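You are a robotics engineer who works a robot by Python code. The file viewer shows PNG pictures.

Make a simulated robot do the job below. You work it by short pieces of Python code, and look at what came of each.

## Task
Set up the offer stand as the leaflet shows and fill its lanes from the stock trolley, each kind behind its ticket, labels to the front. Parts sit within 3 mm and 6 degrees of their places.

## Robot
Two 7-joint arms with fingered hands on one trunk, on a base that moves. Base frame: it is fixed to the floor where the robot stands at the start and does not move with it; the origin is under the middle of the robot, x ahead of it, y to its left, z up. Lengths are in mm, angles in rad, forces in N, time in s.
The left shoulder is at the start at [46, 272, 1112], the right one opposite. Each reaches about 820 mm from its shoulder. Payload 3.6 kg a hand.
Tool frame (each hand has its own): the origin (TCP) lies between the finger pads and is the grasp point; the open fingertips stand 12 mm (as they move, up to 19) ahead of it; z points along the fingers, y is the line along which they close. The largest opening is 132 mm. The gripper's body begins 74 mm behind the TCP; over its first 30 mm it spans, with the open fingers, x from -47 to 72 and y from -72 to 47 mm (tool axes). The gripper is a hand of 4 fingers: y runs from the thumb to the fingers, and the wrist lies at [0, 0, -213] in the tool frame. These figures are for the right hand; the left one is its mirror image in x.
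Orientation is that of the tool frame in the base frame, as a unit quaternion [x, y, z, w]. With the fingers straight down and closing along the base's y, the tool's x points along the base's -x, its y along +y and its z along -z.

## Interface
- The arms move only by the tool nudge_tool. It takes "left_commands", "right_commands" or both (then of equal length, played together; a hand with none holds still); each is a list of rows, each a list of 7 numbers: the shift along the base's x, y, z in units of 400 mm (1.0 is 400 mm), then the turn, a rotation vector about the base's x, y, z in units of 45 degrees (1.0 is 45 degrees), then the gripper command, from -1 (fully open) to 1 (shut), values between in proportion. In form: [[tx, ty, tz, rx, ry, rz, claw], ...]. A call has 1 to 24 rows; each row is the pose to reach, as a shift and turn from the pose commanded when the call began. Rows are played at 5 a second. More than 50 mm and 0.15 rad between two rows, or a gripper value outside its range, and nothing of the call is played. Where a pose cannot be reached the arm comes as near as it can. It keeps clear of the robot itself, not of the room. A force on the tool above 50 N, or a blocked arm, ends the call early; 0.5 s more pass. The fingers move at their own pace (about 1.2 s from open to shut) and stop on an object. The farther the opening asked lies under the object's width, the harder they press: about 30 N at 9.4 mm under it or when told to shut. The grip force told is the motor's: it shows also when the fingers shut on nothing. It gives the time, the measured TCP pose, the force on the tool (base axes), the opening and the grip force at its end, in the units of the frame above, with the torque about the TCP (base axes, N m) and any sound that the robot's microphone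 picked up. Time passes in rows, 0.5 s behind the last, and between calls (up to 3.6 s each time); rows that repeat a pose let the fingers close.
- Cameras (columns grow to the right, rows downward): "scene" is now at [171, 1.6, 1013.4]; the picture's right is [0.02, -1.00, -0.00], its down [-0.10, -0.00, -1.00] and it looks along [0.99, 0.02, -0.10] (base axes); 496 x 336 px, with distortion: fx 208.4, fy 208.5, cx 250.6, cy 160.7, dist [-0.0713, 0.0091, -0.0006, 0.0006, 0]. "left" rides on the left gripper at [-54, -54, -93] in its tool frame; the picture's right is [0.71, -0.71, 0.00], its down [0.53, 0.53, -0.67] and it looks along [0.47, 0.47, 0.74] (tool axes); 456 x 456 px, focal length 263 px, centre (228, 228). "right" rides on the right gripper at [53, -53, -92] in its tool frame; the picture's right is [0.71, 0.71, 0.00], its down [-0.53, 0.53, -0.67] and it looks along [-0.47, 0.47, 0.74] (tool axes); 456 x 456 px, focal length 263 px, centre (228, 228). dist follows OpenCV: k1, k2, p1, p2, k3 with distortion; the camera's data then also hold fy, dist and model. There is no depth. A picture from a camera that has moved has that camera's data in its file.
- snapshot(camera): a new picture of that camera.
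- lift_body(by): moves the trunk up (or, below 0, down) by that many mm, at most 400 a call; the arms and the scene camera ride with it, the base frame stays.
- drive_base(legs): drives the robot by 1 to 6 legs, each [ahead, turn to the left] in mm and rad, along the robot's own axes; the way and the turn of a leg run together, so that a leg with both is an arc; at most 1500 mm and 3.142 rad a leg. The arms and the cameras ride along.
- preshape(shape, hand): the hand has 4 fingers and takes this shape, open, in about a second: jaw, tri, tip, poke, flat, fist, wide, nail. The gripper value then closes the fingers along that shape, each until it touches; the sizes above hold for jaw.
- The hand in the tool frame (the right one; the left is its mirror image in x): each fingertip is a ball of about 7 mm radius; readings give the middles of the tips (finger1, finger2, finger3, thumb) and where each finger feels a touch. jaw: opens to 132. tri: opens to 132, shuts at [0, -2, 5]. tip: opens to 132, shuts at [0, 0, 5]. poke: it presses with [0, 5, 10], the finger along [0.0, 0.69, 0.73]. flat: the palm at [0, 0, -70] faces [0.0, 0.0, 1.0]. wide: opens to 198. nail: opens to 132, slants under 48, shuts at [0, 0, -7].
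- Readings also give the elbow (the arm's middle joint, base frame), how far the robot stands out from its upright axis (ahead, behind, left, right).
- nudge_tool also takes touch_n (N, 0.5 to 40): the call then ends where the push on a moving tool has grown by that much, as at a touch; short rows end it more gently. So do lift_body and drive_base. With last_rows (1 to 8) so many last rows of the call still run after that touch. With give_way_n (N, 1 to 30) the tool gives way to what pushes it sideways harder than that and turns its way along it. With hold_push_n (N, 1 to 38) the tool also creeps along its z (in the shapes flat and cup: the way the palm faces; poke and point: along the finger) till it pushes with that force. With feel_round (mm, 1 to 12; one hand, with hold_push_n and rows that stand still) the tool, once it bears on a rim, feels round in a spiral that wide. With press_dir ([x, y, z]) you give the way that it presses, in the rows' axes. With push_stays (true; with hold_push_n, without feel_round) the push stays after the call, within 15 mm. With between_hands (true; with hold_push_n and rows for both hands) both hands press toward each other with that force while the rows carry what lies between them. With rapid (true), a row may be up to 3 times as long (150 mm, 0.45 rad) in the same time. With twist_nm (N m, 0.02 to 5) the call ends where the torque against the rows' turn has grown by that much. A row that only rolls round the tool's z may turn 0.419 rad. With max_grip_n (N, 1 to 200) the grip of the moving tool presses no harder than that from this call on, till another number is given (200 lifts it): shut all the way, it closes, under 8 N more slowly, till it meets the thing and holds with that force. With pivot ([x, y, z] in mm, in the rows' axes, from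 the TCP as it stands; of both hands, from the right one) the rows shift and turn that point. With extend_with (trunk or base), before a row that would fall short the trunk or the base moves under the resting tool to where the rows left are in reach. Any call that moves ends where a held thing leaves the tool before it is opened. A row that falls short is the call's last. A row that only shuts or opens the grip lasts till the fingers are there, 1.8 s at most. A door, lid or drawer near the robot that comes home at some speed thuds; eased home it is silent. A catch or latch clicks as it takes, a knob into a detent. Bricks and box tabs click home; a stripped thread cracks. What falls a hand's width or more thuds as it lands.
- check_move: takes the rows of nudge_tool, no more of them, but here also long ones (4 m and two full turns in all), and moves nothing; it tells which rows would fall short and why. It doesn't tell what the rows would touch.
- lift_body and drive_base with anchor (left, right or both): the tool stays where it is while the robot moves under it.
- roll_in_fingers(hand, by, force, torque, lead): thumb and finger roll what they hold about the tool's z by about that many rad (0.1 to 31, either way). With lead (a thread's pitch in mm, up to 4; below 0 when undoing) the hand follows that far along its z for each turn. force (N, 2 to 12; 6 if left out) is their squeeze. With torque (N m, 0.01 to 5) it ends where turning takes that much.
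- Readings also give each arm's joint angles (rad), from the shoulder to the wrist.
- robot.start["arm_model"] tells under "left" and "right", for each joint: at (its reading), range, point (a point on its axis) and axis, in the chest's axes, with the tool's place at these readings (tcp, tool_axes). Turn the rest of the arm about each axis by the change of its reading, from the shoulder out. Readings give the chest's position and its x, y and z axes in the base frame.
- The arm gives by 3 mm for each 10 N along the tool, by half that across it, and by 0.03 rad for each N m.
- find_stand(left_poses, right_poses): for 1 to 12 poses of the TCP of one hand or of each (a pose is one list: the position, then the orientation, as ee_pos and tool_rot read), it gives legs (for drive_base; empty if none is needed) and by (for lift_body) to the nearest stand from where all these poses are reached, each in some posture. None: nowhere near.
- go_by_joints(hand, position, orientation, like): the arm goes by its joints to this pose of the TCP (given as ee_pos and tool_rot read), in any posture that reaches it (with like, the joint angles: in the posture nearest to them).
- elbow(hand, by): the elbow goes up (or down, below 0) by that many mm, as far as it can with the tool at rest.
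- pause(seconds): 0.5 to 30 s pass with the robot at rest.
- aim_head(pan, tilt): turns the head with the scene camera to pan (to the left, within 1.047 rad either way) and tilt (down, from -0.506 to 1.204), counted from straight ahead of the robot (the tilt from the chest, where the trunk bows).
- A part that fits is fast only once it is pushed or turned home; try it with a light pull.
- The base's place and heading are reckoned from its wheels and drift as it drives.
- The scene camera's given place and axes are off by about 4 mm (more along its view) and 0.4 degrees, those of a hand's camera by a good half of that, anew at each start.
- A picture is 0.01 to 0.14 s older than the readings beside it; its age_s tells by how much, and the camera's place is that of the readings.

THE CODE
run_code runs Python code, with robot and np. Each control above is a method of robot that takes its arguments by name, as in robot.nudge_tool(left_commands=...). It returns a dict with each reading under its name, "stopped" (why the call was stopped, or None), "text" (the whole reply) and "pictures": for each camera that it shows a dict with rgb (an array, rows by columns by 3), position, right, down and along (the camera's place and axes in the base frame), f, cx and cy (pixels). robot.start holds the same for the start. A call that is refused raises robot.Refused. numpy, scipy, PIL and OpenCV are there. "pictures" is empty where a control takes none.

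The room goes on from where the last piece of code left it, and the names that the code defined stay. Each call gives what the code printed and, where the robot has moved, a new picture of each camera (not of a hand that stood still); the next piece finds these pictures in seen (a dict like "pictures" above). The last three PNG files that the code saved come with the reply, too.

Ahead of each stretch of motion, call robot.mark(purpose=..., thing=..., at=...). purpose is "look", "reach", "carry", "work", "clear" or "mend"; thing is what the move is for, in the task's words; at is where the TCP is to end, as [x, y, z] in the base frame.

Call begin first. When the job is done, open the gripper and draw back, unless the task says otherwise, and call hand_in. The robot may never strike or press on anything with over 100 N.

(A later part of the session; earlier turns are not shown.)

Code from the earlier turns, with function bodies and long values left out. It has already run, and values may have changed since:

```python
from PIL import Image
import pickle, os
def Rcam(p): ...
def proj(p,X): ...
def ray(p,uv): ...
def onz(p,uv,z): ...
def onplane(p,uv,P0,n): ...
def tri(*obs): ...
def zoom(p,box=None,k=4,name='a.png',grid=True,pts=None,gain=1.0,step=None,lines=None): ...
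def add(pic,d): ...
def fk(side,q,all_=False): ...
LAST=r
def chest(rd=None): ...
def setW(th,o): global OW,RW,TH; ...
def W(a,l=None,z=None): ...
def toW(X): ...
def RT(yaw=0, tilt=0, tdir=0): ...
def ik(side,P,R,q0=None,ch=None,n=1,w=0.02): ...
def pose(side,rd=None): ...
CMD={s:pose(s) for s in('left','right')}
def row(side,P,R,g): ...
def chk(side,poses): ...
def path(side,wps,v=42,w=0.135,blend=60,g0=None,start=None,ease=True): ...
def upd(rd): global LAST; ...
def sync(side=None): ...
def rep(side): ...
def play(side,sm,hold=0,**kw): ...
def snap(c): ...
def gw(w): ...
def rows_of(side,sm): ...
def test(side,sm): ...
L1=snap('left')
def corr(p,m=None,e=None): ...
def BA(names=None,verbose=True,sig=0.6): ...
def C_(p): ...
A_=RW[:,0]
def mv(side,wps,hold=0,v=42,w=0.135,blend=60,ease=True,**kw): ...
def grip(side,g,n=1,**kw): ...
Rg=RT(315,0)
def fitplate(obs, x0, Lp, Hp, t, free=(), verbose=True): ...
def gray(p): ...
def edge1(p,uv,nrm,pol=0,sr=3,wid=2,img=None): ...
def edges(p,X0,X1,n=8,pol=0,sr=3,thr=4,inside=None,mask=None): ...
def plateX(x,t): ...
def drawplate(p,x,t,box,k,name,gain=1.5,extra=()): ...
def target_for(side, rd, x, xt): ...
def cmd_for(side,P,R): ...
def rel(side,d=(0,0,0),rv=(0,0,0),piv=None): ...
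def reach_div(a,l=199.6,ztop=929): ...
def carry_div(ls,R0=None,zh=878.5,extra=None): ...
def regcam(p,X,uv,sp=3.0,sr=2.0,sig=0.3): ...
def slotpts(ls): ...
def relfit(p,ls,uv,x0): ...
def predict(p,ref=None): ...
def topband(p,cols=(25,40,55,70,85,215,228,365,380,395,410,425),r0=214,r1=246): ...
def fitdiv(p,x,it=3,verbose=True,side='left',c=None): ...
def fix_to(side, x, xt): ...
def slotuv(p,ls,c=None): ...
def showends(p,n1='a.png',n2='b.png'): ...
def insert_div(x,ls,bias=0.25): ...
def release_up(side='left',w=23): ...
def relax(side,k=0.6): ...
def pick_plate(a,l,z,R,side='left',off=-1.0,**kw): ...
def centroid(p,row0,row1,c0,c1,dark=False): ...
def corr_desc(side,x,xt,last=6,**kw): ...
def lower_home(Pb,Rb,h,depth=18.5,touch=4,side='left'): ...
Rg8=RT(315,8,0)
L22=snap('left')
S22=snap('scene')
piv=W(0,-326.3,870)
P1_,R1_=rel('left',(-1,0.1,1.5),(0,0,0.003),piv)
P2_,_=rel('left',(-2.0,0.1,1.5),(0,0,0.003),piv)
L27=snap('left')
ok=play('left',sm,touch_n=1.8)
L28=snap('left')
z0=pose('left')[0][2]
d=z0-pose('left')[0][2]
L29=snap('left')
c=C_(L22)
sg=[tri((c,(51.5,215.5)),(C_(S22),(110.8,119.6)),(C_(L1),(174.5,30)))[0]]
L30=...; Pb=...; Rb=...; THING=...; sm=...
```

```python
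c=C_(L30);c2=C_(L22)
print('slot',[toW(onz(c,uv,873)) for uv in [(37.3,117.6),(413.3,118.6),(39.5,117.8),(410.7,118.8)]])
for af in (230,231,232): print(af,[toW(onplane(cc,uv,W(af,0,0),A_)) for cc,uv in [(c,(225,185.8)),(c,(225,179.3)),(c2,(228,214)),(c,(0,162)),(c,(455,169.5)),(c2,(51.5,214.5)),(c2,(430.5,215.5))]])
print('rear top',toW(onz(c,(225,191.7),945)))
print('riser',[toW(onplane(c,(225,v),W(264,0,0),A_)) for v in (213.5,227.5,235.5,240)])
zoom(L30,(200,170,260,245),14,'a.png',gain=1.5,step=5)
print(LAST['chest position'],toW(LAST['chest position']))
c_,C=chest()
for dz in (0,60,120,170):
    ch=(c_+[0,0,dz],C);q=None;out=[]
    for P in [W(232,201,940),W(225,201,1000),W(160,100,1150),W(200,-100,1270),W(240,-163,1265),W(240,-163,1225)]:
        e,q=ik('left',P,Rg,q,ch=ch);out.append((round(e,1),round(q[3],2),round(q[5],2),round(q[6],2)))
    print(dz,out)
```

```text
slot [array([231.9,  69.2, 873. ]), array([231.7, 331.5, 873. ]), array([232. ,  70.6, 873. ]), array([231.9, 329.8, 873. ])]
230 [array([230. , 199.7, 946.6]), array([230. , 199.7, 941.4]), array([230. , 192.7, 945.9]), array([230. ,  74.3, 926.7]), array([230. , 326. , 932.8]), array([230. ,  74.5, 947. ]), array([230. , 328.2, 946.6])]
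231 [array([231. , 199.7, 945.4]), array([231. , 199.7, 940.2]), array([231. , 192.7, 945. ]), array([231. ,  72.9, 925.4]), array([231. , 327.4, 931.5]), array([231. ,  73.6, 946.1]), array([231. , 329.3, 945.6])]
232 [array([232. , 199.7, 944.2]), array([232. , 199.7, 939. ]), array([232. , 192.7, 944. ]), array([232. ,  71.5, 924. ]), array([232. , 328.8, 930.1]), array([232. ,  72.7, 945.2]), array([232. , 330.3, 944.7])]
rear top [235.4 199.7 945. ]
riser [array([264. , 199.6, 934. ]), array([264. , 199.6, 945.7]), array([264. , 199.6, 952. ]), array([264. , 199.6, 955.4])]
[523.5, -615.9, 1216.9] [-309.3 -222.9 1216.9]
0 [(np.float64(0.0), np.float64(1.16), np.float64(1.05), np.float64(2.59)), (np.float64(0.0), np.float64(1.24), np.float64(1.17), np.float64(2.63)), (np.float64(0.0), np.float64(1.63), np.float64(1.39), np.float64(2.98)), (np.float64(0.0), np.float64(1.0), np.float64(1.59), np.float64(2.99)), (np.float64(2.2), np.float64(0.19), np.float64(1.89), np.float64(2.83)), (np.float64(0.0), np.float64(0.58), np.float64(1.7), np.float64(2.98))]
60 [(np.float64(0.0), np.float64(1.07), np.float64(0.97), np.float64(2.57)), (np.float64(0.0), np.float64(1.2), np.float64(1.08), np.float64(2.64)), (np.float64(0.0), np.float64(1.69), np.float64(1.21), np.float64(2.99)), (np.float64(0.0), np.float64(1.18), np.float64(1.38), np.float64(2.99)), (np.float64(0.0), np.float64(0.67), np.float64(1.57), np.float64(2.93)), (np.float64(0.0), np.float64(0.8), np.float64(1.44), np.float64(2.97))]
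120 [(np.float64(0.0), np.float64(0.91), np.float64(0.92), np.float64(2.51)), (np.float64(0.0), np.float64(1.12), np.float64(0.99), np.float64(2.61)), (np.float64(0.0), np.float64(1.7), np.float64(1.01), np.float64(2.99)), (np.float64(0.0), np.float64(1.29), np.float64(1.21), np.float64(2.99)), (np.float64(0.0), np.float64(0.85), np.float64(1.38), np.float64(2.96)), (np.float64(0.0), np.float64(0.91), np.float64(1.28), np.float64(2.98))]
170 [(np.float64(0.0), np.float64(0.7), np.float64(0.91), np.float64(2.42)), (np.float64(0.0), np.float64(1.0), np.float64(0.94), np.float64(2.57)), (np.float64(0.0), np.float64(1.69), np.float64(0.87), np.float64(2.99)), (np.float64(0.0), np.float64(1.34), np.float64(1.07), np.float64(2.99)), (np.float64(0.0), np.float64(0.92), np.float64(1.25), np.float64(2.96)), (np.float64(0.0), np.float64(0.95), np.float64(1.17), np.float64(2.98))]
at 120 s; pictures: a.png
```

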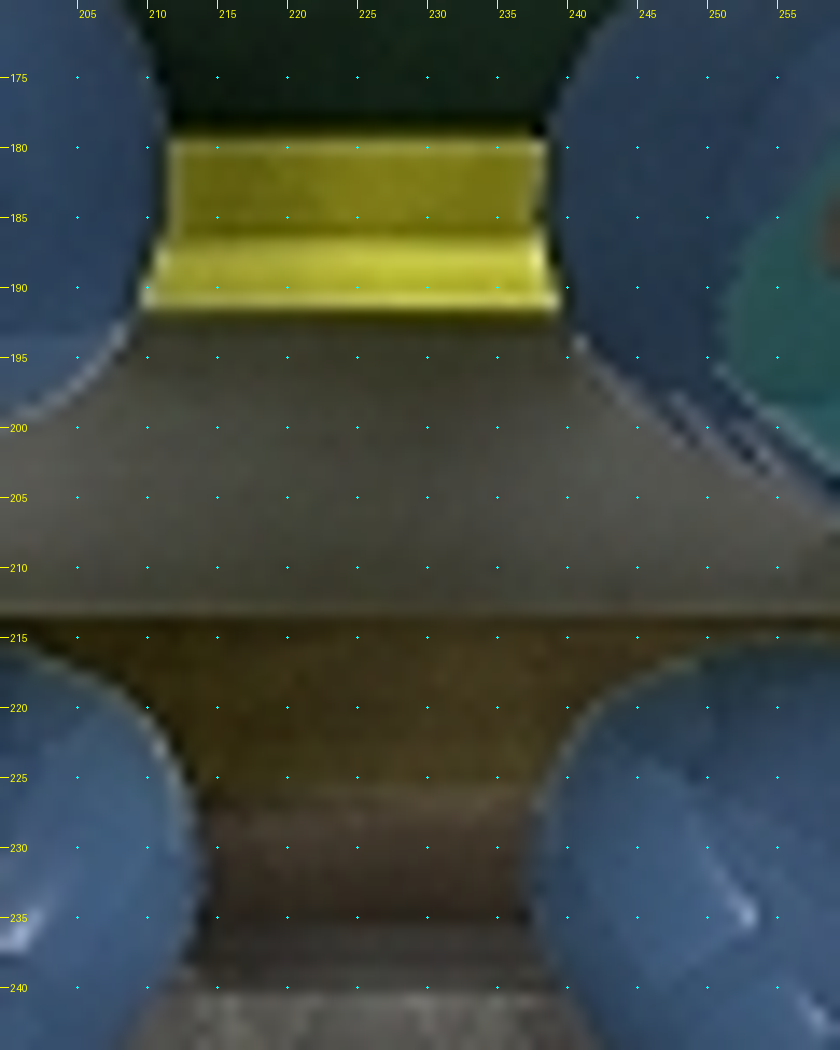

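```python
for R_ in (Rg,RT(315,10,-90),RT(315,20,-90)):
    sm=path('left',[(W(225,201,1000),R_,None),(W(150,150,1150),R_,None),(W(160,-50,1250),R_,None),(W(225,-163,1250),R_,None),(W(240,-163,1225),R_,None)],blend=50)
    test('left',sm)
    q=None
    for P,R,g in sm[::3]:
        e,q=ik('left',P,R,q,ch=(c_+[0,0,100],C));print(round(e,1),q.round(2).tolist())
```

```text
15 rows: every row is in reach
0.0 [1.5, 1.0, -2.06, 1.2, -1.12, 0.86, 2.65]
0.0 [1.73, 1.2, -2.01, 1.55, -1.19, 1.09, 2.84]
0.0 [2.1, 1.14, -2.2, 1.73, -1.01, 1.11, 2.99]
0.0 [2.35, 0.8, -2.35, 1.63, -0.65, 1.07, 2.99]
0.0 [2.28, 0.46, -2.27, 1.19, -0.48, 1.23, 2.99]
16 rows: every row is in reach
0.0 [1.48, 1.02, -2.05, 1.2, -1.06, 0.81, 2.59]
0.0 [1.64, 1.2, -2.01, 1.4, -0.97, 1.02, 2.59]
0.0 [1.85, 1.32, -1.94, 1.69, -1.03, 1.16, 2.86]
0.0 [2.15, 1.07, -2.13, 1.69, -0.8, 1.08, 2.99]
0.0 [2.25, 0.72, -2.18, 1.44, -0.55, 1.1, 2.99]
0.0 [2.09, 0.44, -2.11, 1.01, -0.52, 1.21, 2.96]
17 rows: every row is in reach
0.0 [1.47, 1.02, -2.05, 1.2, -1.06, 0.79, 2.59]
0.0 [1.42, 1.13, -1.86, 1.13, -0.77, 1.07, 2.31]
0.0 [1.65, 1.37, -1.84, 1.56, -0.89, 1.12, 2.61]
0.0 [1.78, 1.29, -1.73, 1.7, -0.93, 1.17, 2.93]
0.0 [2.12, 0.99, -2.01, 1.61, -0.66, 1.05, 2.99]
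0.0 [2.04, 0.61, -1.95, 1.16, -0.57, 1.13, 2.99]
at 120 s; pictures: scene
```

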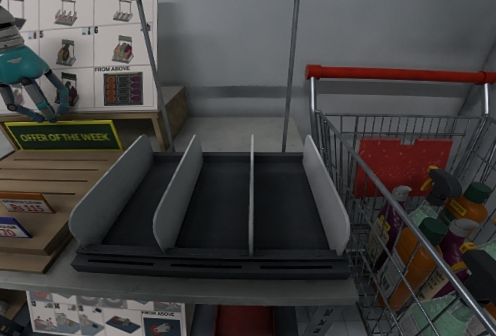

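```python
relax('left',0.7);aS=234.2;lS=200.2
ok=play('left',[(W(aS-1.7,lS,z),Rg8,gw(23)) for z in (961,956,951,947,943,939.5)],touch_n=3)
if ok:
    relax('left',0.5);Rg3=RT(315,3,0)
    ok=play('left',[(W(aS-1.2,lS,939),RT(315,6,0),gw(14)),(W(aS-.5,lS,939),Rg3,gw(9)),(W(aS-.3,lS,939),Rg3,1),(W(aS-.3,lS,939),Rg3,1)])
    L31=snap('left');zoom(L31,(0,100,456,340),3,'a.png',gain=1.3)
```

```text
left t 121.7 W [231.9 199.  945.4] err [0. 0. 0.] rot [0.0, 0.0, 0.0] F [-1.7  0.7  0.9] T [0.03, -0.02, 0.04] w 23.9 gf 0.0 stop stopped in row 6 (left hand): the force on the tool changed by as much as was asked; the commanded pose now lies on the row's line, as far along as the tool got
   q [1.644, 1.11, -2.084, 1.354, -1.171, 0.869, 2.731] elbow [ -42.2  253.  1301.7]
   ! left_touch: [-, [3.4, 36.1, -1.7], [36.0, 4.1, -1.6], -]
   ! left joints allow a turn about the tool's z of: [5.76, -0.524]
   ! stopped in row 6 (left hand): the force on the tool changed by as much as was asked; the commanded pose now lies on the row's line, as far along as the tool got
at 122 s; pictures: scene, left
```

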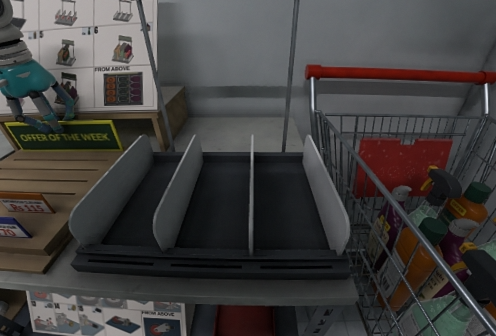

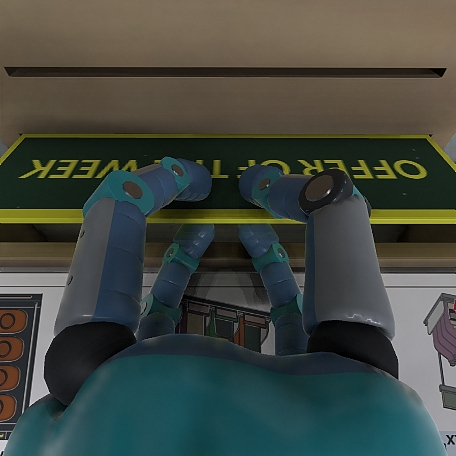

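```python
Rg11=RT(315,11,0)
play('left',[(W(232.6,lS,946),Rg11,gw(17))]*2)
play('left',[(W(232.6,lS,z),Rg11,gw(17)) for z in (944,942.5,941.5)],touch_n=2.5)
Pb,Rb=CMD['left']
play('left',[(Pb,Rb,gw(9)),(Pb,Rb,1),(Pb,Rb,1)])
print(LAST['left_fingertips'])
L31=snap('left');zoom(L31,(0,100,456,340),3,'a.png',gain=1.3)
```

```text
left t 122.6 W [231.8 202.3 944.9] err [-0.8  2.1 -1.1] rot [-0.01, 0.0, -0.002] F [-0.9  1.4 -0.2] T [0.01, 0.13, -0.11] w 20.3 gf 12.5 stop None
   q [1.648, 1.147, -2.087, 1.407, -1.206, 0.806, 2.751] elbow [ -50.2  265.  1306.8]
   ! left_touch: [[-7.6, 5.0, 8.9], [-3.4, 5.9, 1.2], [6.0, -2.7, 0.2], [2.7, -7.4, 1.8]]
   ! left joints allow a turn about the tool's z of: [5.76, -0.349]
left t 123.7 W [232.4 201.9 943.3] err [0. 0. 0.] rot [0.0, 0.0, 0.0] F [-0.1  0.7  2.2] T [-0.02, 0.05, -0.06] w 20.1 gf 8.5 stop stopped in row 3 (left hand): the force on the tool changed by as much as was asked; the commanded pose now lies on the row's line, as far along as the tool got
   q [1.642, 1.143, -2.087, 1.401, -1.206, 0.803, 2.749] elbow [ -49.8  263.4 1301.7]
   ! left_touch: [[-7.7, 3.9, 7.4], [-2.7, 6.0, 1.3], [6.2, -3.1, 0.9], [3.3, -6.6, 3.0]]
   ! left joints allow a turn about the tool's z of: [5.76, -0.524]
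   ! stopped in row 3 (left hand): the force on the tool changed by as much as was asked; the commanded pose now lies on the row's line, as far along as the tool got
left t 124.4 W [233.5 201.7 943.8] err [ 1.1 -0.3  0.5] rot [0.001, 0.008, -0.004] F [-3.7  0.5  0.9] T [-0.1, 0.28, -0.08] w 19.4 gf 30.2 stop None
   q [1.639, 1.14, -2.084, 1.395, -1.197, 0.813, 2.738] elbow [ -49.4  263.8 1301.9]
   ! left_touch: [[-8.1, 4.6, 7.8], [-2.1, 5.1, 1.2], [4.2, -2.5, 1.2], [3.3, -7.6, 4.2]]
   ! left joints allow a turn about the tool's z of: [5.76, -0.524]
[[-11.6, -0.3, 0.7], [0.1, 7.8, 0.6], [8.0, -0.1, 0.8], [0.6, -9.3, 1.3]]
at 124 s; pictures: scene, left, a.png
```

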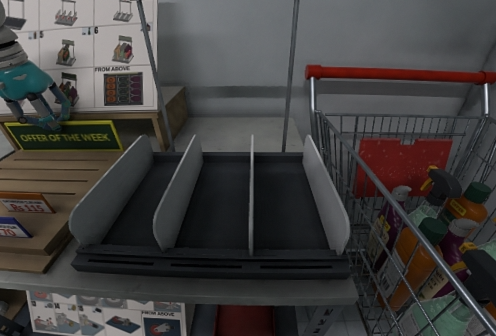

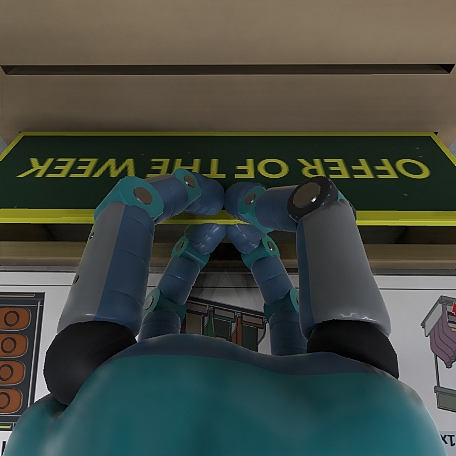

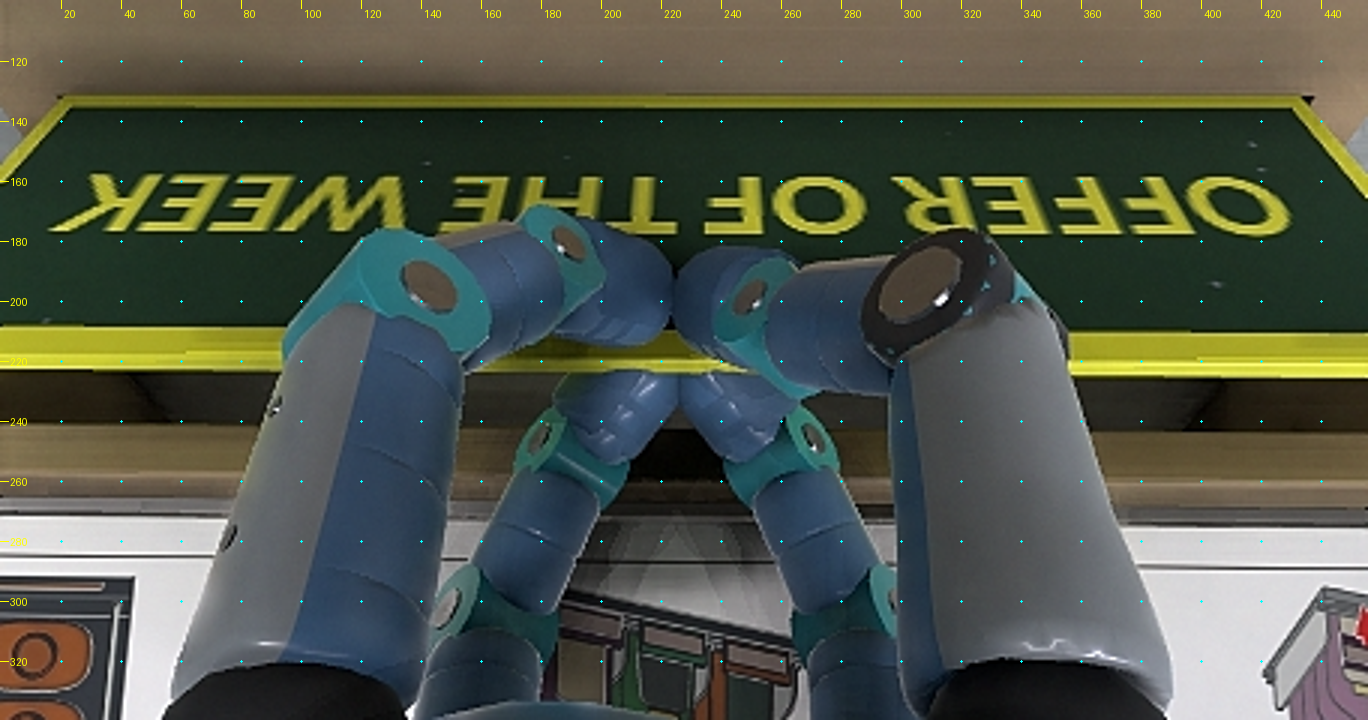

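```python
robot.mark(purpose="mend",thing=THING,at=W(232,lS,935).tolist())
relax('left',0.3)
Rg22=RT(315,22,0)
play('left',[(W(232.8,lS,944),Rg11,gw(25)),(W(232.5,lS,944),RT(315,16,0),gw(25)),(W(232,lS,943.5),Rg22,gw(25)),(W(232,lS,943),Rg22,gw(25))])
relax('left',0.6)
ok=play('left',[(W(231.8,lS,z),Rg22,gw(25)) for z in (941,938.5,936.5,935)],touch_n=3)
L32=snap('left');zoom(L32,(0,80,456,320),3,'a.png',gain=1.3)
```

```text
left t 125.8 W [232.1 199.  941.1] err [ 0.1 -1.2 -1.9] rot [0.002, -0.0, 0.0] F [-0.7  0.5 -1.2] T [0.01, 0.02, 0.02] w 24.1 gf 0.0 stop None
   q [1.843, 1.107, -2.456, 1.592, -1.346, 0.4, 3.018] elbow [ -50.1  247.9 1341.5]
   ! left_touch: [[-11.1, 4.3, 8.7], [-4.5, 8.2, -0.3], [6.1, -4.1, 0.2], [3.9, -8.0, 3.7]]
   ! left joints allow a turn about the tool's z of: [5.934, 0.0]
left t 127.1 W [232.  200.4 942.1] err [0. 0. 0.] rot [0.0, 0.0, 0.0] F [-0.  -1.   1.6] T [-0.0, 0.03, -0.05] w 25.3 gf 0.1 stop stopped in row 4 (left hand): the force on the tool changed by as much as was asked; the commanded pose now lies on the row's line, as far along as the tool got
   q [1.836, 1.108, -2.45, 1.585, -1.342, 0.403, 3.007] elbow [ -49.2  249.4 1343.2]
   ! left_touch: [[-10.9, 4.7, 10.4], [-3.2, 6.3, 0.1], [7.2, -3.4, 0.0], [4.7, -8.5, 5.6]]
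   ! left joints allow a turn about the tool's z of: [5.934, 0.0]
   ! stopped in row 4 (left hand): the force on the tool changed by as much as was asked; the commanded pose now lies on the row's line, as far along as the tool got
at 127 s; pictures: scene, left, a.png
```

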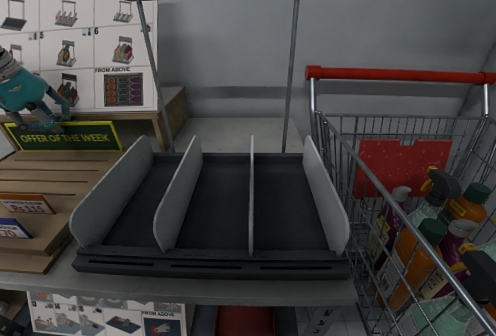

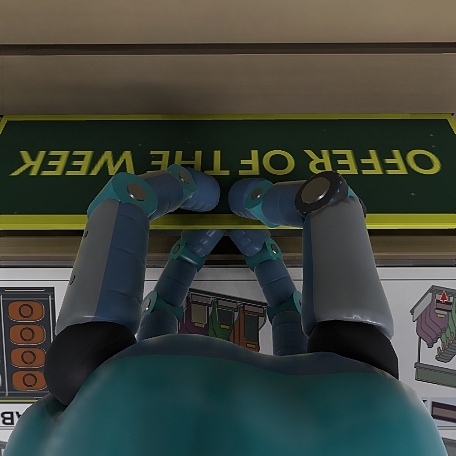

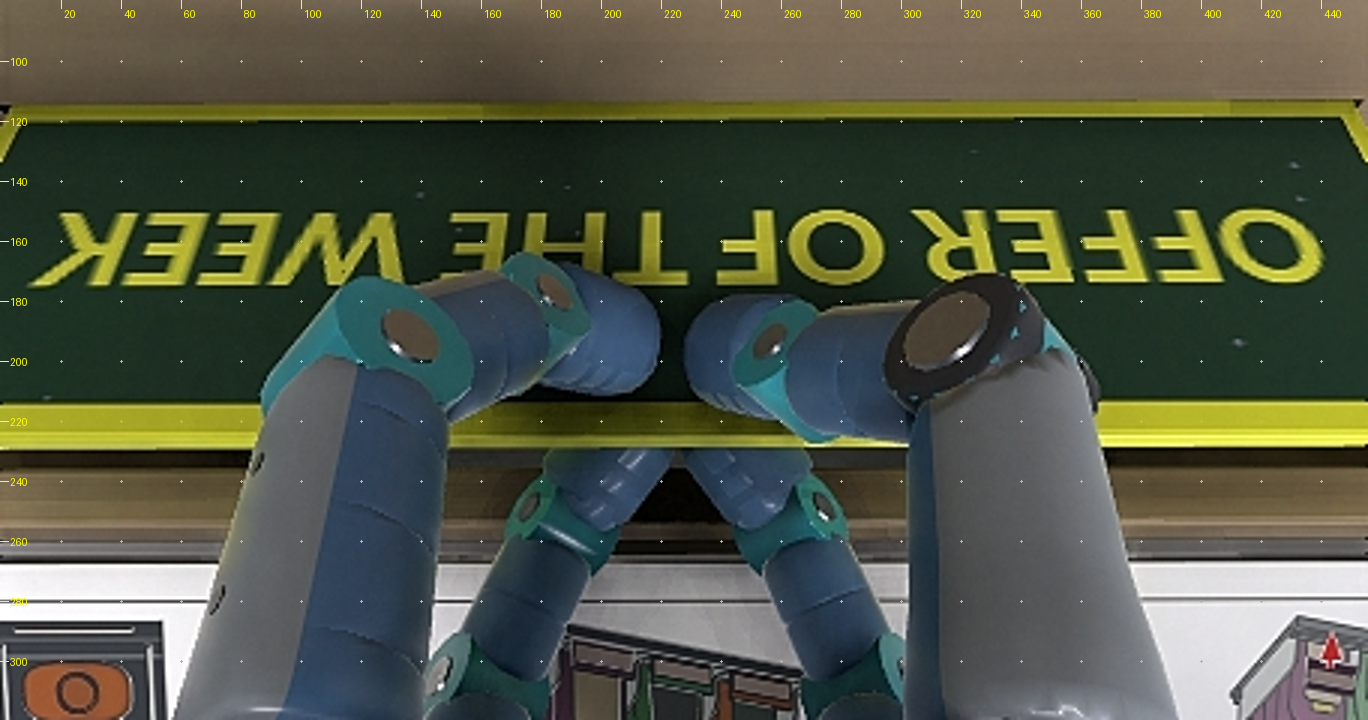

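```python
play('left',[(W(231.5,lS,943.5),Rg22,gw(32))]*3)
print(LAST['left_fingertips'])
if 'left_touch' not in LAST:
    play('left',[(W(231.5,lS,943.5),Rg22,gw(25.5))]*2);print(LAST['left_fingertips'])
L32=snap('left');zoom(L32,(0,80,456,320),3,'a.png',gain=1.3)
```

```text
left t 128.1 W [231.8 201.  942.6] err [ 0.3  0.8 -0.9] rot [-0.005, -0.006, -0.001] F [ 0.1 -0.3 -0.3] T [0.01, 0.02, 0.02] w 33.4 gf 0.0 stop None
   q [1.836, 1.117, -2.45, 1.592, -1.344, 0.391, 3.007] elbow [ -53.2  249.4 1340.9]
   ! left joints allow a turn about the tool's z of: [5.934, 0.0]
[[-23.1, 0.4, 4.9], [-0.3, 21.4, 6.0], [23.0, 0.6, 5.0], [-0.4, -23.0, 4.6]]
left t 129.1 W [232.7 201.8 941.4] err [ 1.2  1.6 -2.1] rot [-0.004, -0.008, -0.001] F [-0.3 -0.1 -1. ] T [0.01, -0.0, -0.01] w 25.0 gf 0.0 stop None
   q [1.836, 1.117, -2.45, 1.592, -1.344, 0.391, 3.007] elbow [ -53.2  249.4 1340.9]
   ! left joints allow a turn about the tool's z of: [5.934, 0.0]
[[-19.6, -0.1, 5.0], [-0.1, 19.1, 5.5], [18.5, 0.0, 5.5], [0.4, -20.4, 5.9]]
at 129 s; pictures: scene, a.png
```

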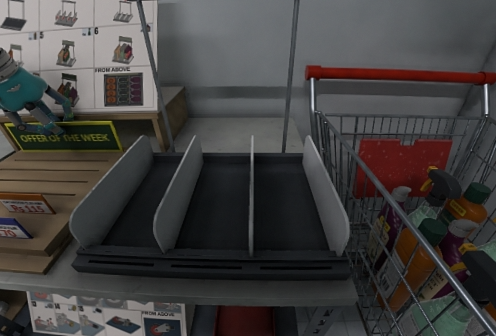

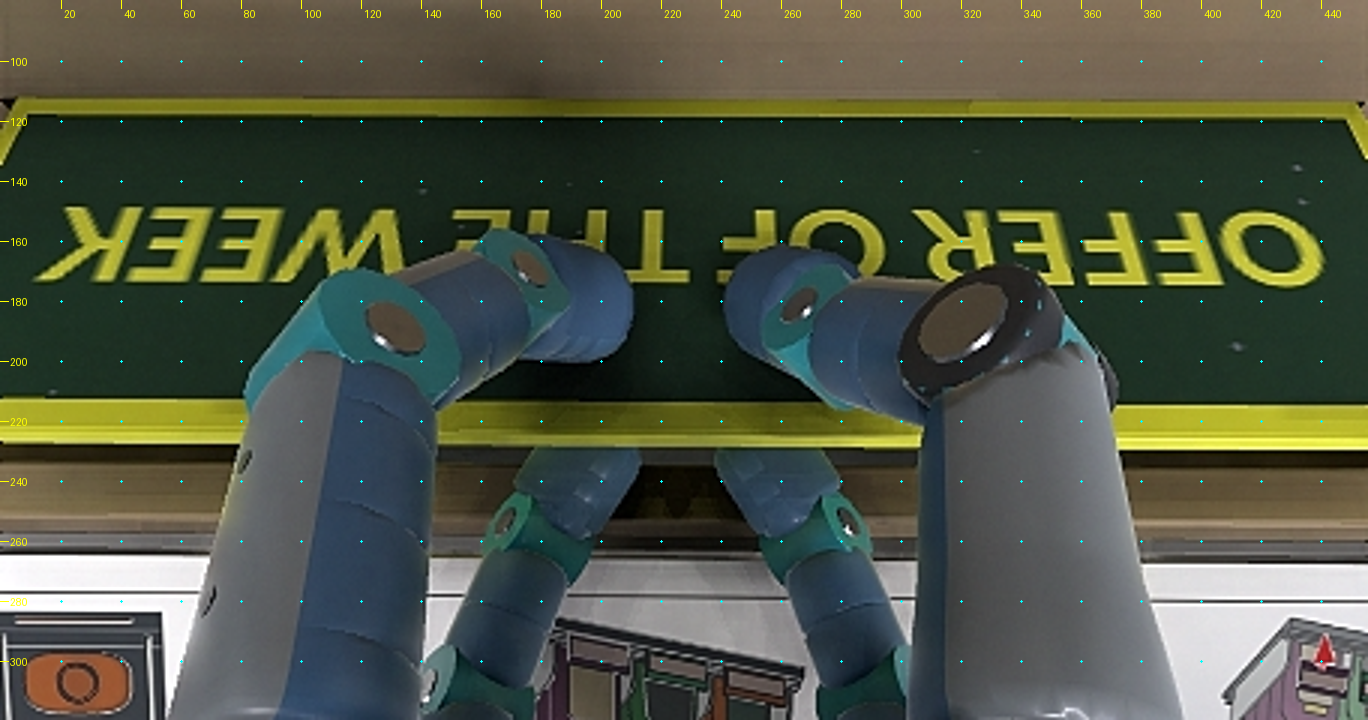

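```python
relax('left',0.5)
ok=play('left',[(W(231.3,lS,z),Rg22,gw(25.5)) for z in (940.5,938,936,934.5)],touch_n=3)
Pb,Rb=CMD['left']
if pose('left')[0][2]<938.5:
    play('left',[(Pb,Rb,gw(14)),(Pb,Rb,1),(Pb,Rb,1),(Pb,Rb,1)],max_grip_n=10)
print(LAST['left_fingertips'])
L33=snap('left');zoom(L33,(0,80,456,320),3,'a.png',gain=1.3)
```

```text
left t 130.4 W [230.6 199.4 933.5] err [-0.7 -0.8 -1. ] rot [-0.005, -0.006, -0.001] F [ 0.3 -0.2  0.4] T [-0.0, 0.02, 0.0] w 24.4 gf 0.1 stop None
   q [1.838, 1.093, -2.487, 1.59, -1.333, 0.354, 3.018] elbow [ -49.2  244.7 1339.2]
   ! left joints allow a turn about the tool's z of: [5.934, 0.0]
left t 132.1 W [229.9 200.4 934.7] err [-1.4  0.2  0.2] rot [-0.004, 0.002, -0.002] F [-2.4 -0.8  0. ] T [-0.02, 0.17, -0.03] w 8.2 gf 10.2 stop None
   q [1.833, 1.096, -2.475, 1.585, -1.321, 0.368, 2.998] elbow [ -46.1  242.2 1340.5]
   ! left_touch: [[-8.7, 3.9, 12.0], [-2.7, 8.2, 3.6], [8.0, -2.6, 3.9], [4.0, -6.7, 9.5]]
   ! left joints allow a turn about the tool's z of: [5.934, 0.0]
[[-10.1, 0.0, 4.8], [-0.9, 10.3, 5.4], [11.3, -0.2, 4.8], [0.0, -7.9, 3.8]]
at 132 s; pictures: scene, left, a.png
```

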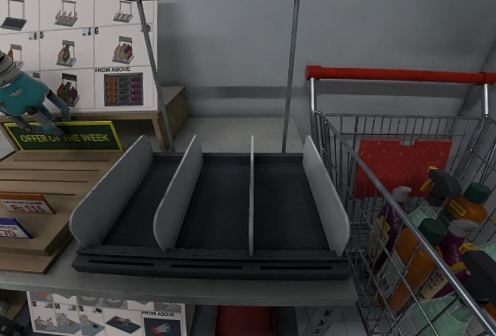

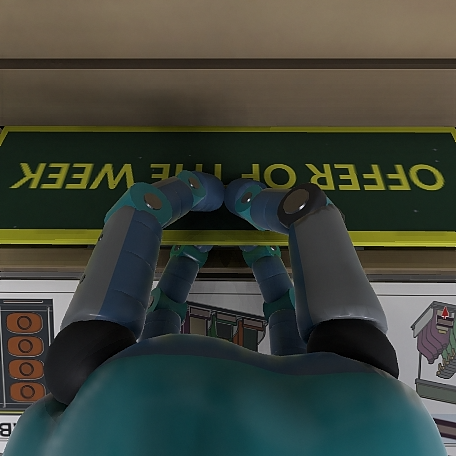

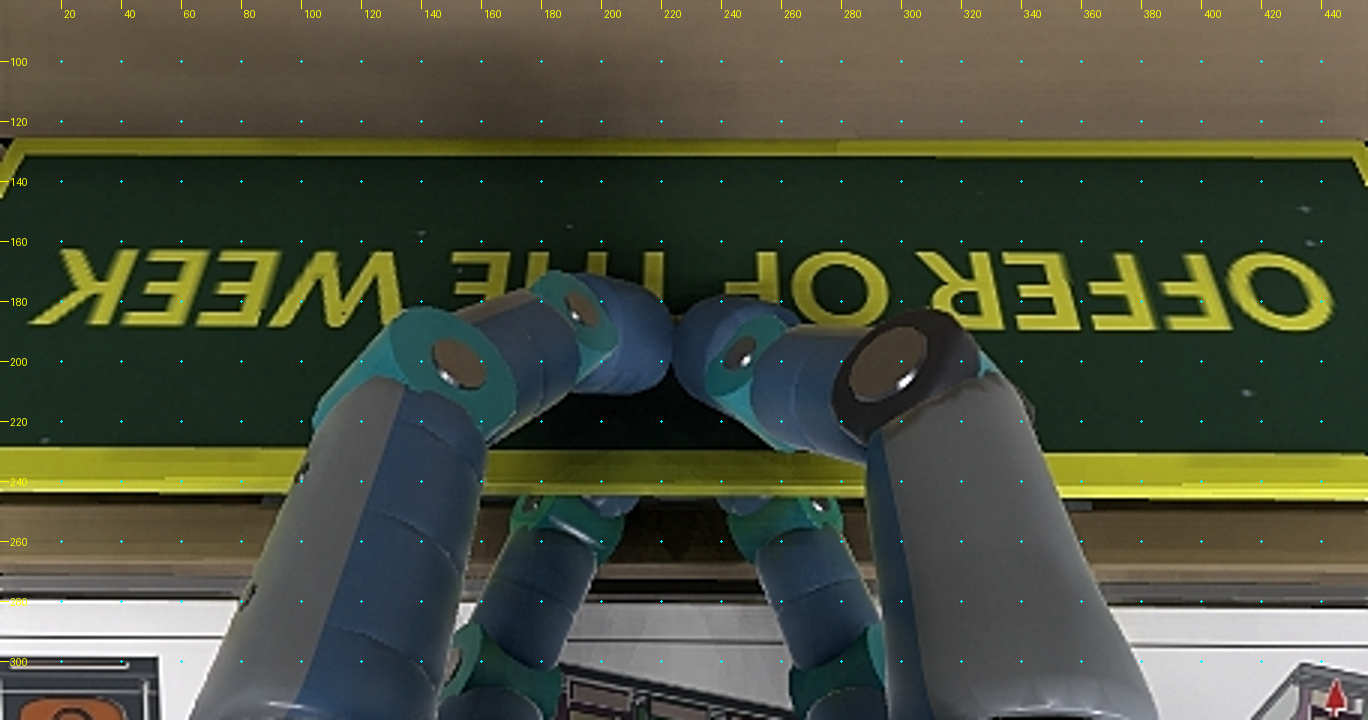

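```python
robot.mark(purpose="carry",thing=THING,at=W(238,-163,1220).tolist())
relax('left',0.5);sm=[]
for th,dz in ((19,1.5),(15,3.5),(11,5.5),(7,7),(3,8.5),(0,9.5)):
    R_=RT(315,th,0);sm.append((W(232.8,lS,929.1+dz)-R_[:,2]*6,R_,1))
ok=play('left',sm,touch_n=8)
Pb,Rb=CMD['left']
play('left',[(Pb,Rb,1)]*2,max_grip_n=200)
print(LAST['left_fingertips'])
L34=snap('left');zoom(L34,(0,80,456,320),3,'a.png',gain=1.3)
```

```text
left t 133.7 W [233.4 200.  944. ] err [ 0.6 -0.2 -0.6] rot [0.0, -0.002, 0.005] F [ 0.2  0.3 -1.6] T [0.0, 0.01, 0.0] w 8.2 gf 9.9 stop None
   q [1.681, 0.981, -2.217, 1.168, -0.906, 0.986, 2.55] elbow [ -18.7  226.8 1301.1]
   ! left_touch: [[-4.6, 2.1, 4.0], [-2.5, 5.9, 4.1], [5.9, -2.9, 4.8], [1.7, -5.7, 3.6]]
   ! left joints allow a turn about the tool's z of: [5.585, -0.524]
left t 134.2 W [233.7 199.7 943.9] err [ 0.9 -0.5 -0.7] rot [0.001, -0.006, 0.005] F [ 1.   0.5 -0.7] T [-0.05, -0.03, -0.05] w 8.2 gf 29.9 stop None
   q [1.682, 0.983, -2.218, 1.169, -0.906, 0.981, 2.552] elbow [ -18.7  226.8 1301.1]
   ! left_touch: [[-5.9, 3.5, 7.0], [-2.9, 7.0, 6.4], [7.2, -2.5, 6.9], [2.0, -4.7, 4.3]]
   ! left joints allow a turn about the tool's z of: [5.585, -0.524]
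[[-8.2, 0.4, 4.4], [0.4, 9.1, 3.7], [8.7, 0.9, 3.9], [-0.2, -6.7, 4.8]]
at 134 s; pictures: scene, left, a.png
```

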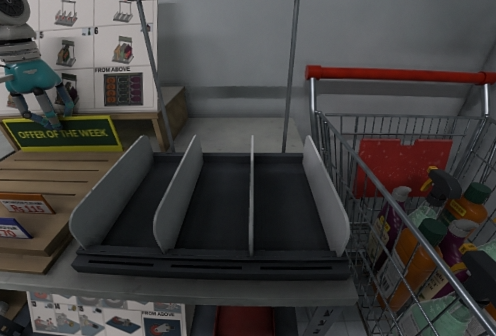

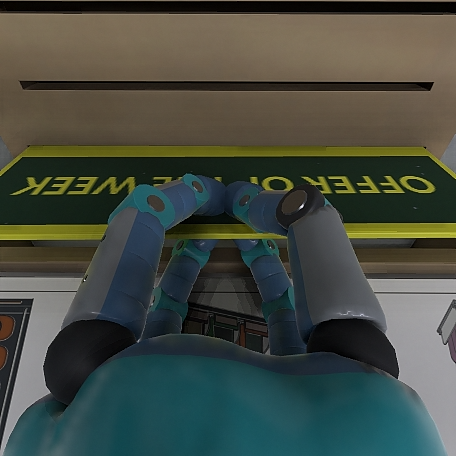

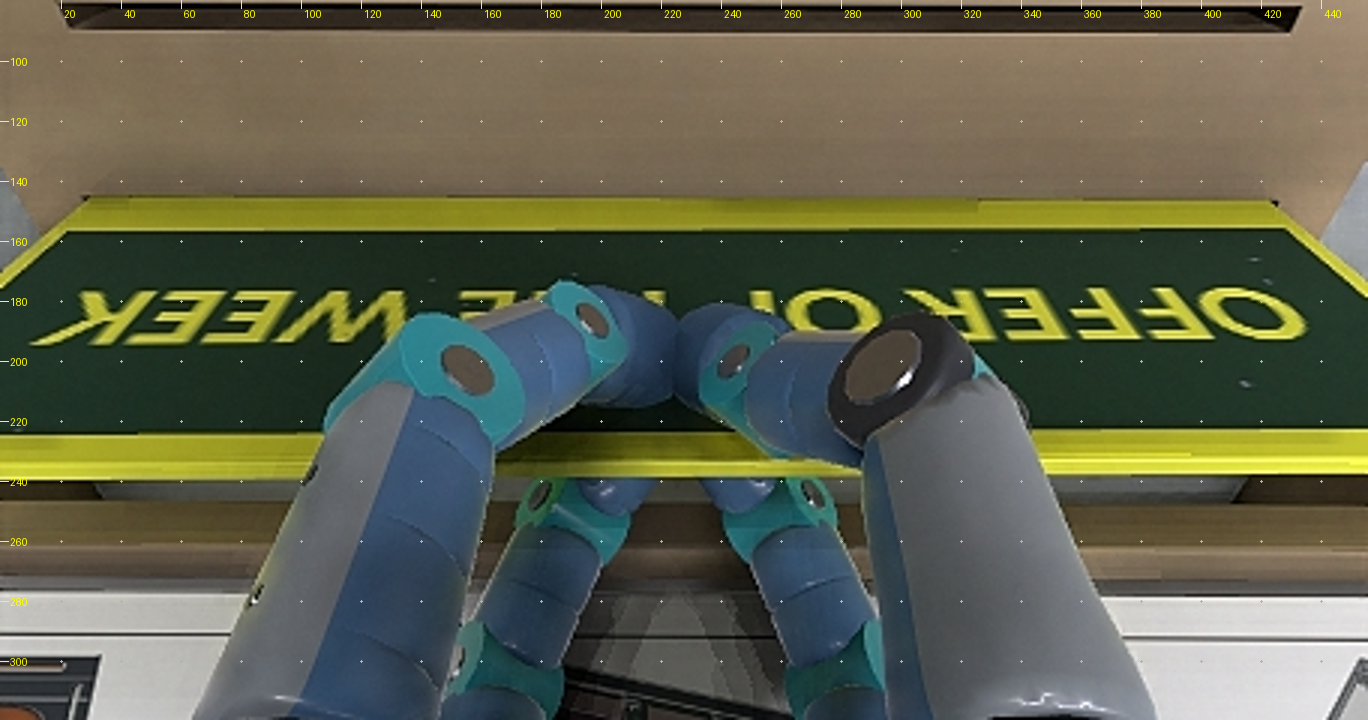

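```python
relax('left',0.5);Pb,Rb=CMD['left']
play('left',[(Pb+[0,0,5],Rb,1),(Pb+[0,0,14],Rb,1),(Pb+[0,0,30]-A_*4,Rb,1),(Pb+[0,0,55]-A_*12,Rb,1)])
upd(robot.lift_body(by=100));sync();rep('left')
sm=path('left',[(W(190,165,1200),RT(308,0),None),(W(190,60,1280),RT(305,0),None),(W(225,-160,1285),RT(313,0),None),(W(238,-163,1275),Rg,None),(W(238,-163,1260),Rg,None)],v=38,blend=[50,60,15,5])
t=test('left',sm+[(W(238,-163,1220),Rg,1)])
if 'every' in t:
    play('left',sm,hold=2)
    L35=snap('left');S35=snap('scene');zoom(L35,(0,60,456,260),3,'a.png',gain=1.5);zoom(S35,(120,0,340,110),6,'b.png',gain=1.6)
```

```text
left t 135.6 W [221.3 198.7 999.9] err [ 0.1 -1.3  0.6] rot [0.002, -0.001, 0.002] F [ 0.7  0.2 -0.7] T [-0.01, -0.01, 0.01] w 8.5 gf 30.2 stop None
   q [1.819, 1.072, -2.236, 1.288, -0.929, 1.054, 2.594] elbow [ -42.   236.9 1343.3]
   ! left_touch: [[-6.1, 2.8, 7.6], [-2.3, 7.0, 5.9], [5.9, -2.4, 6.0], [1.5, -4.0, 4.3]]
   ! left joints allow a turn about the tool's z of: [5.585, -0.524]
left t 137.4 W [ 221.9  200.  1097.7] err [0. 0. 0.] rot [0.0, 0.0, 0.0] F [-0.3 -0.   0. ] T [0.0, 0.01, 0.02] w 8.5 gf 30.0 stop None
   q [1.655, 1.121, -1.95, 1.272, -1.124, 1.171, 2.663] elbow [ -45.5  255.5 1414.4]
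   ! left_touch: [[-6.1, 3.0, 8.3], [-3.3, 7.5, 5.1], [5.7, -3.9, 6.2], [2.1, -4.9, 3.8]]
15 rows: every row is in reach
left t 141.0 W [ 237.1 -163.5 1260.9] err [-0.9 -0.5  0.9] rot [-0.002, -0.0, -0.01] F [ 1.  -0.3 -0.5] T [-0.02, -0.0, -0.02] w 8.7 gf 29.6 stop None
   q [2.119, 0.342, -2.063, 0.843, -0.637, 1.438, 3.005] elbow [  -4.     0.9 1489.1]
   ! left_touch: [[-4.7, 2.7, 7.7], [-2.8, 7.6, 6.0], [6.2, -3.3, 5.6], [2.3, -3.6, 2.7]]
   ! left joints allow a turn about the tool's z of: [6.109, 0.0]
at 141 s; pictures: scene, right, left, a.png, b.png
```

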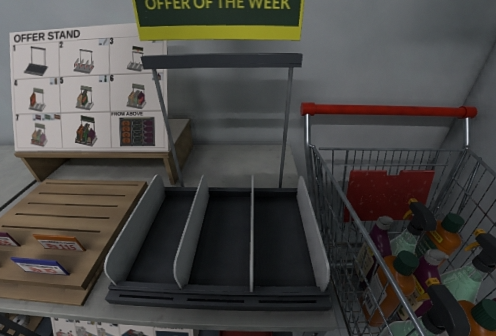

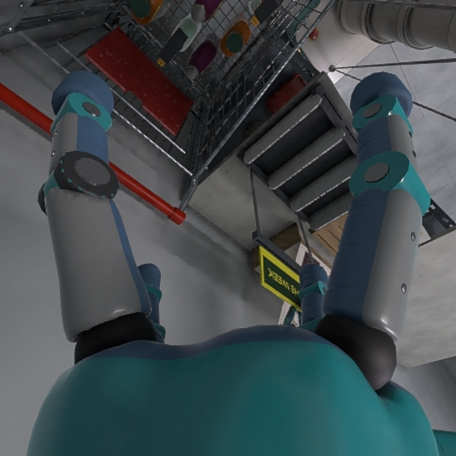

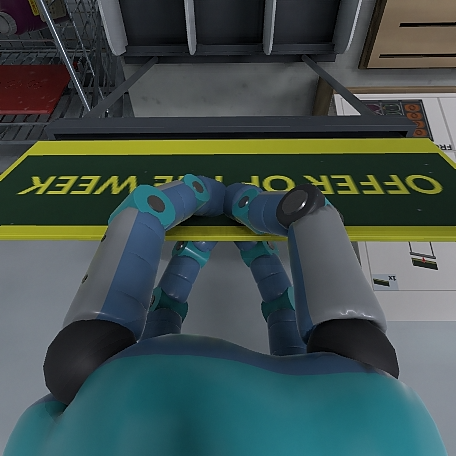

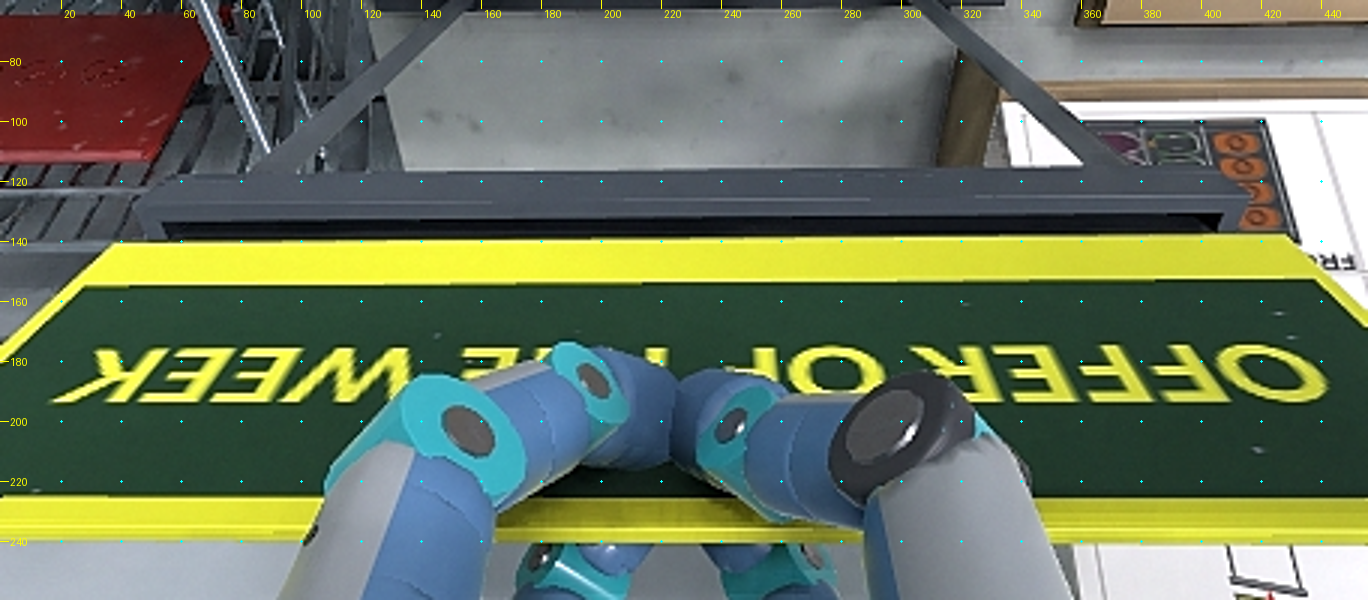

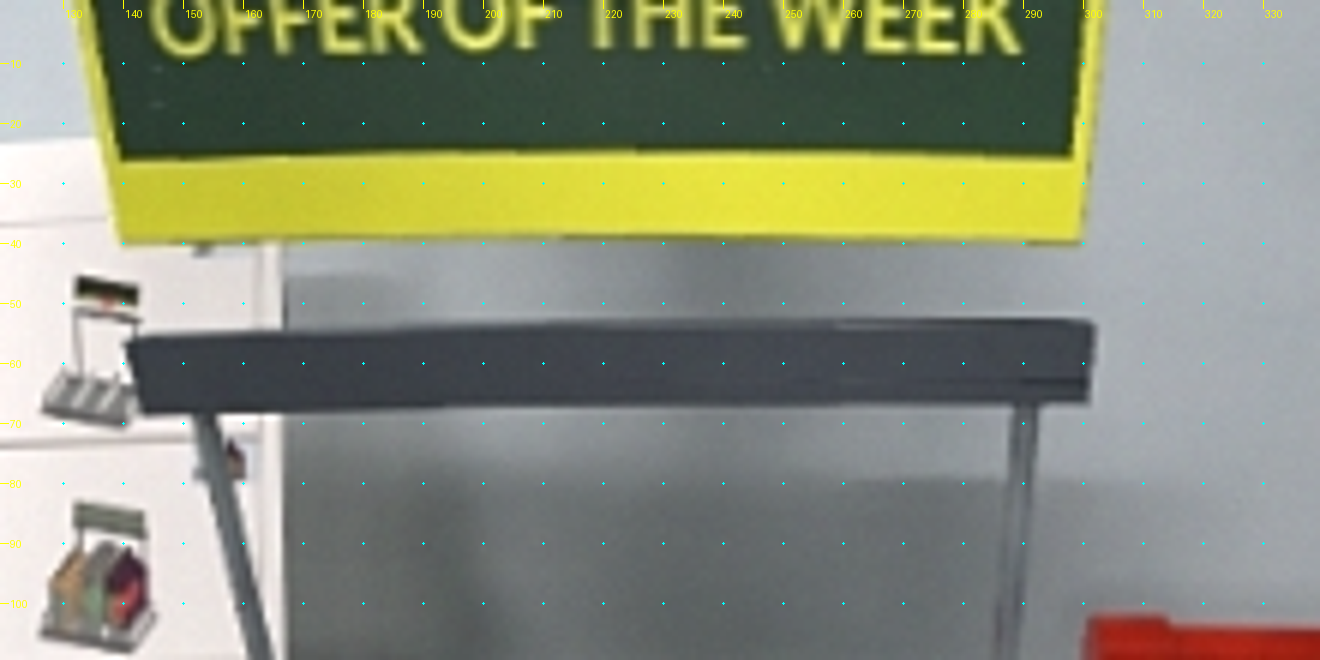

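```python
def two(p,b1,b2,k,name,gain=1.5,step=5):
    zoom(p,b1,k,'t1.png',gain=gain,step=step);zoom(p,b2,k,'t2.png',gain=gain,step=step)
    A=Image.open('t1.png');B=Image.open('t2.png');I=Image.new('RGB',(A.width+B.width+10,max(A.height,B.height)));I.paste(A,(0,0));I.paste(B,(A.width+10,0));I.save(name);os.remove('t1.png');os.remove('t2.png')
two(L35,(20,112,70,162),(395,110,445,160),16,'a.png',gain=1.8)
two(S35,(128,18,168,74),(275,18,315,74),16,'b.png',gain=1.6)
zoom(L35,(0,215,60,248),20,'c.png',gain=1.3,step=5)
```

```text
at 141 s; pictures: a.png, b.png, c.png
```

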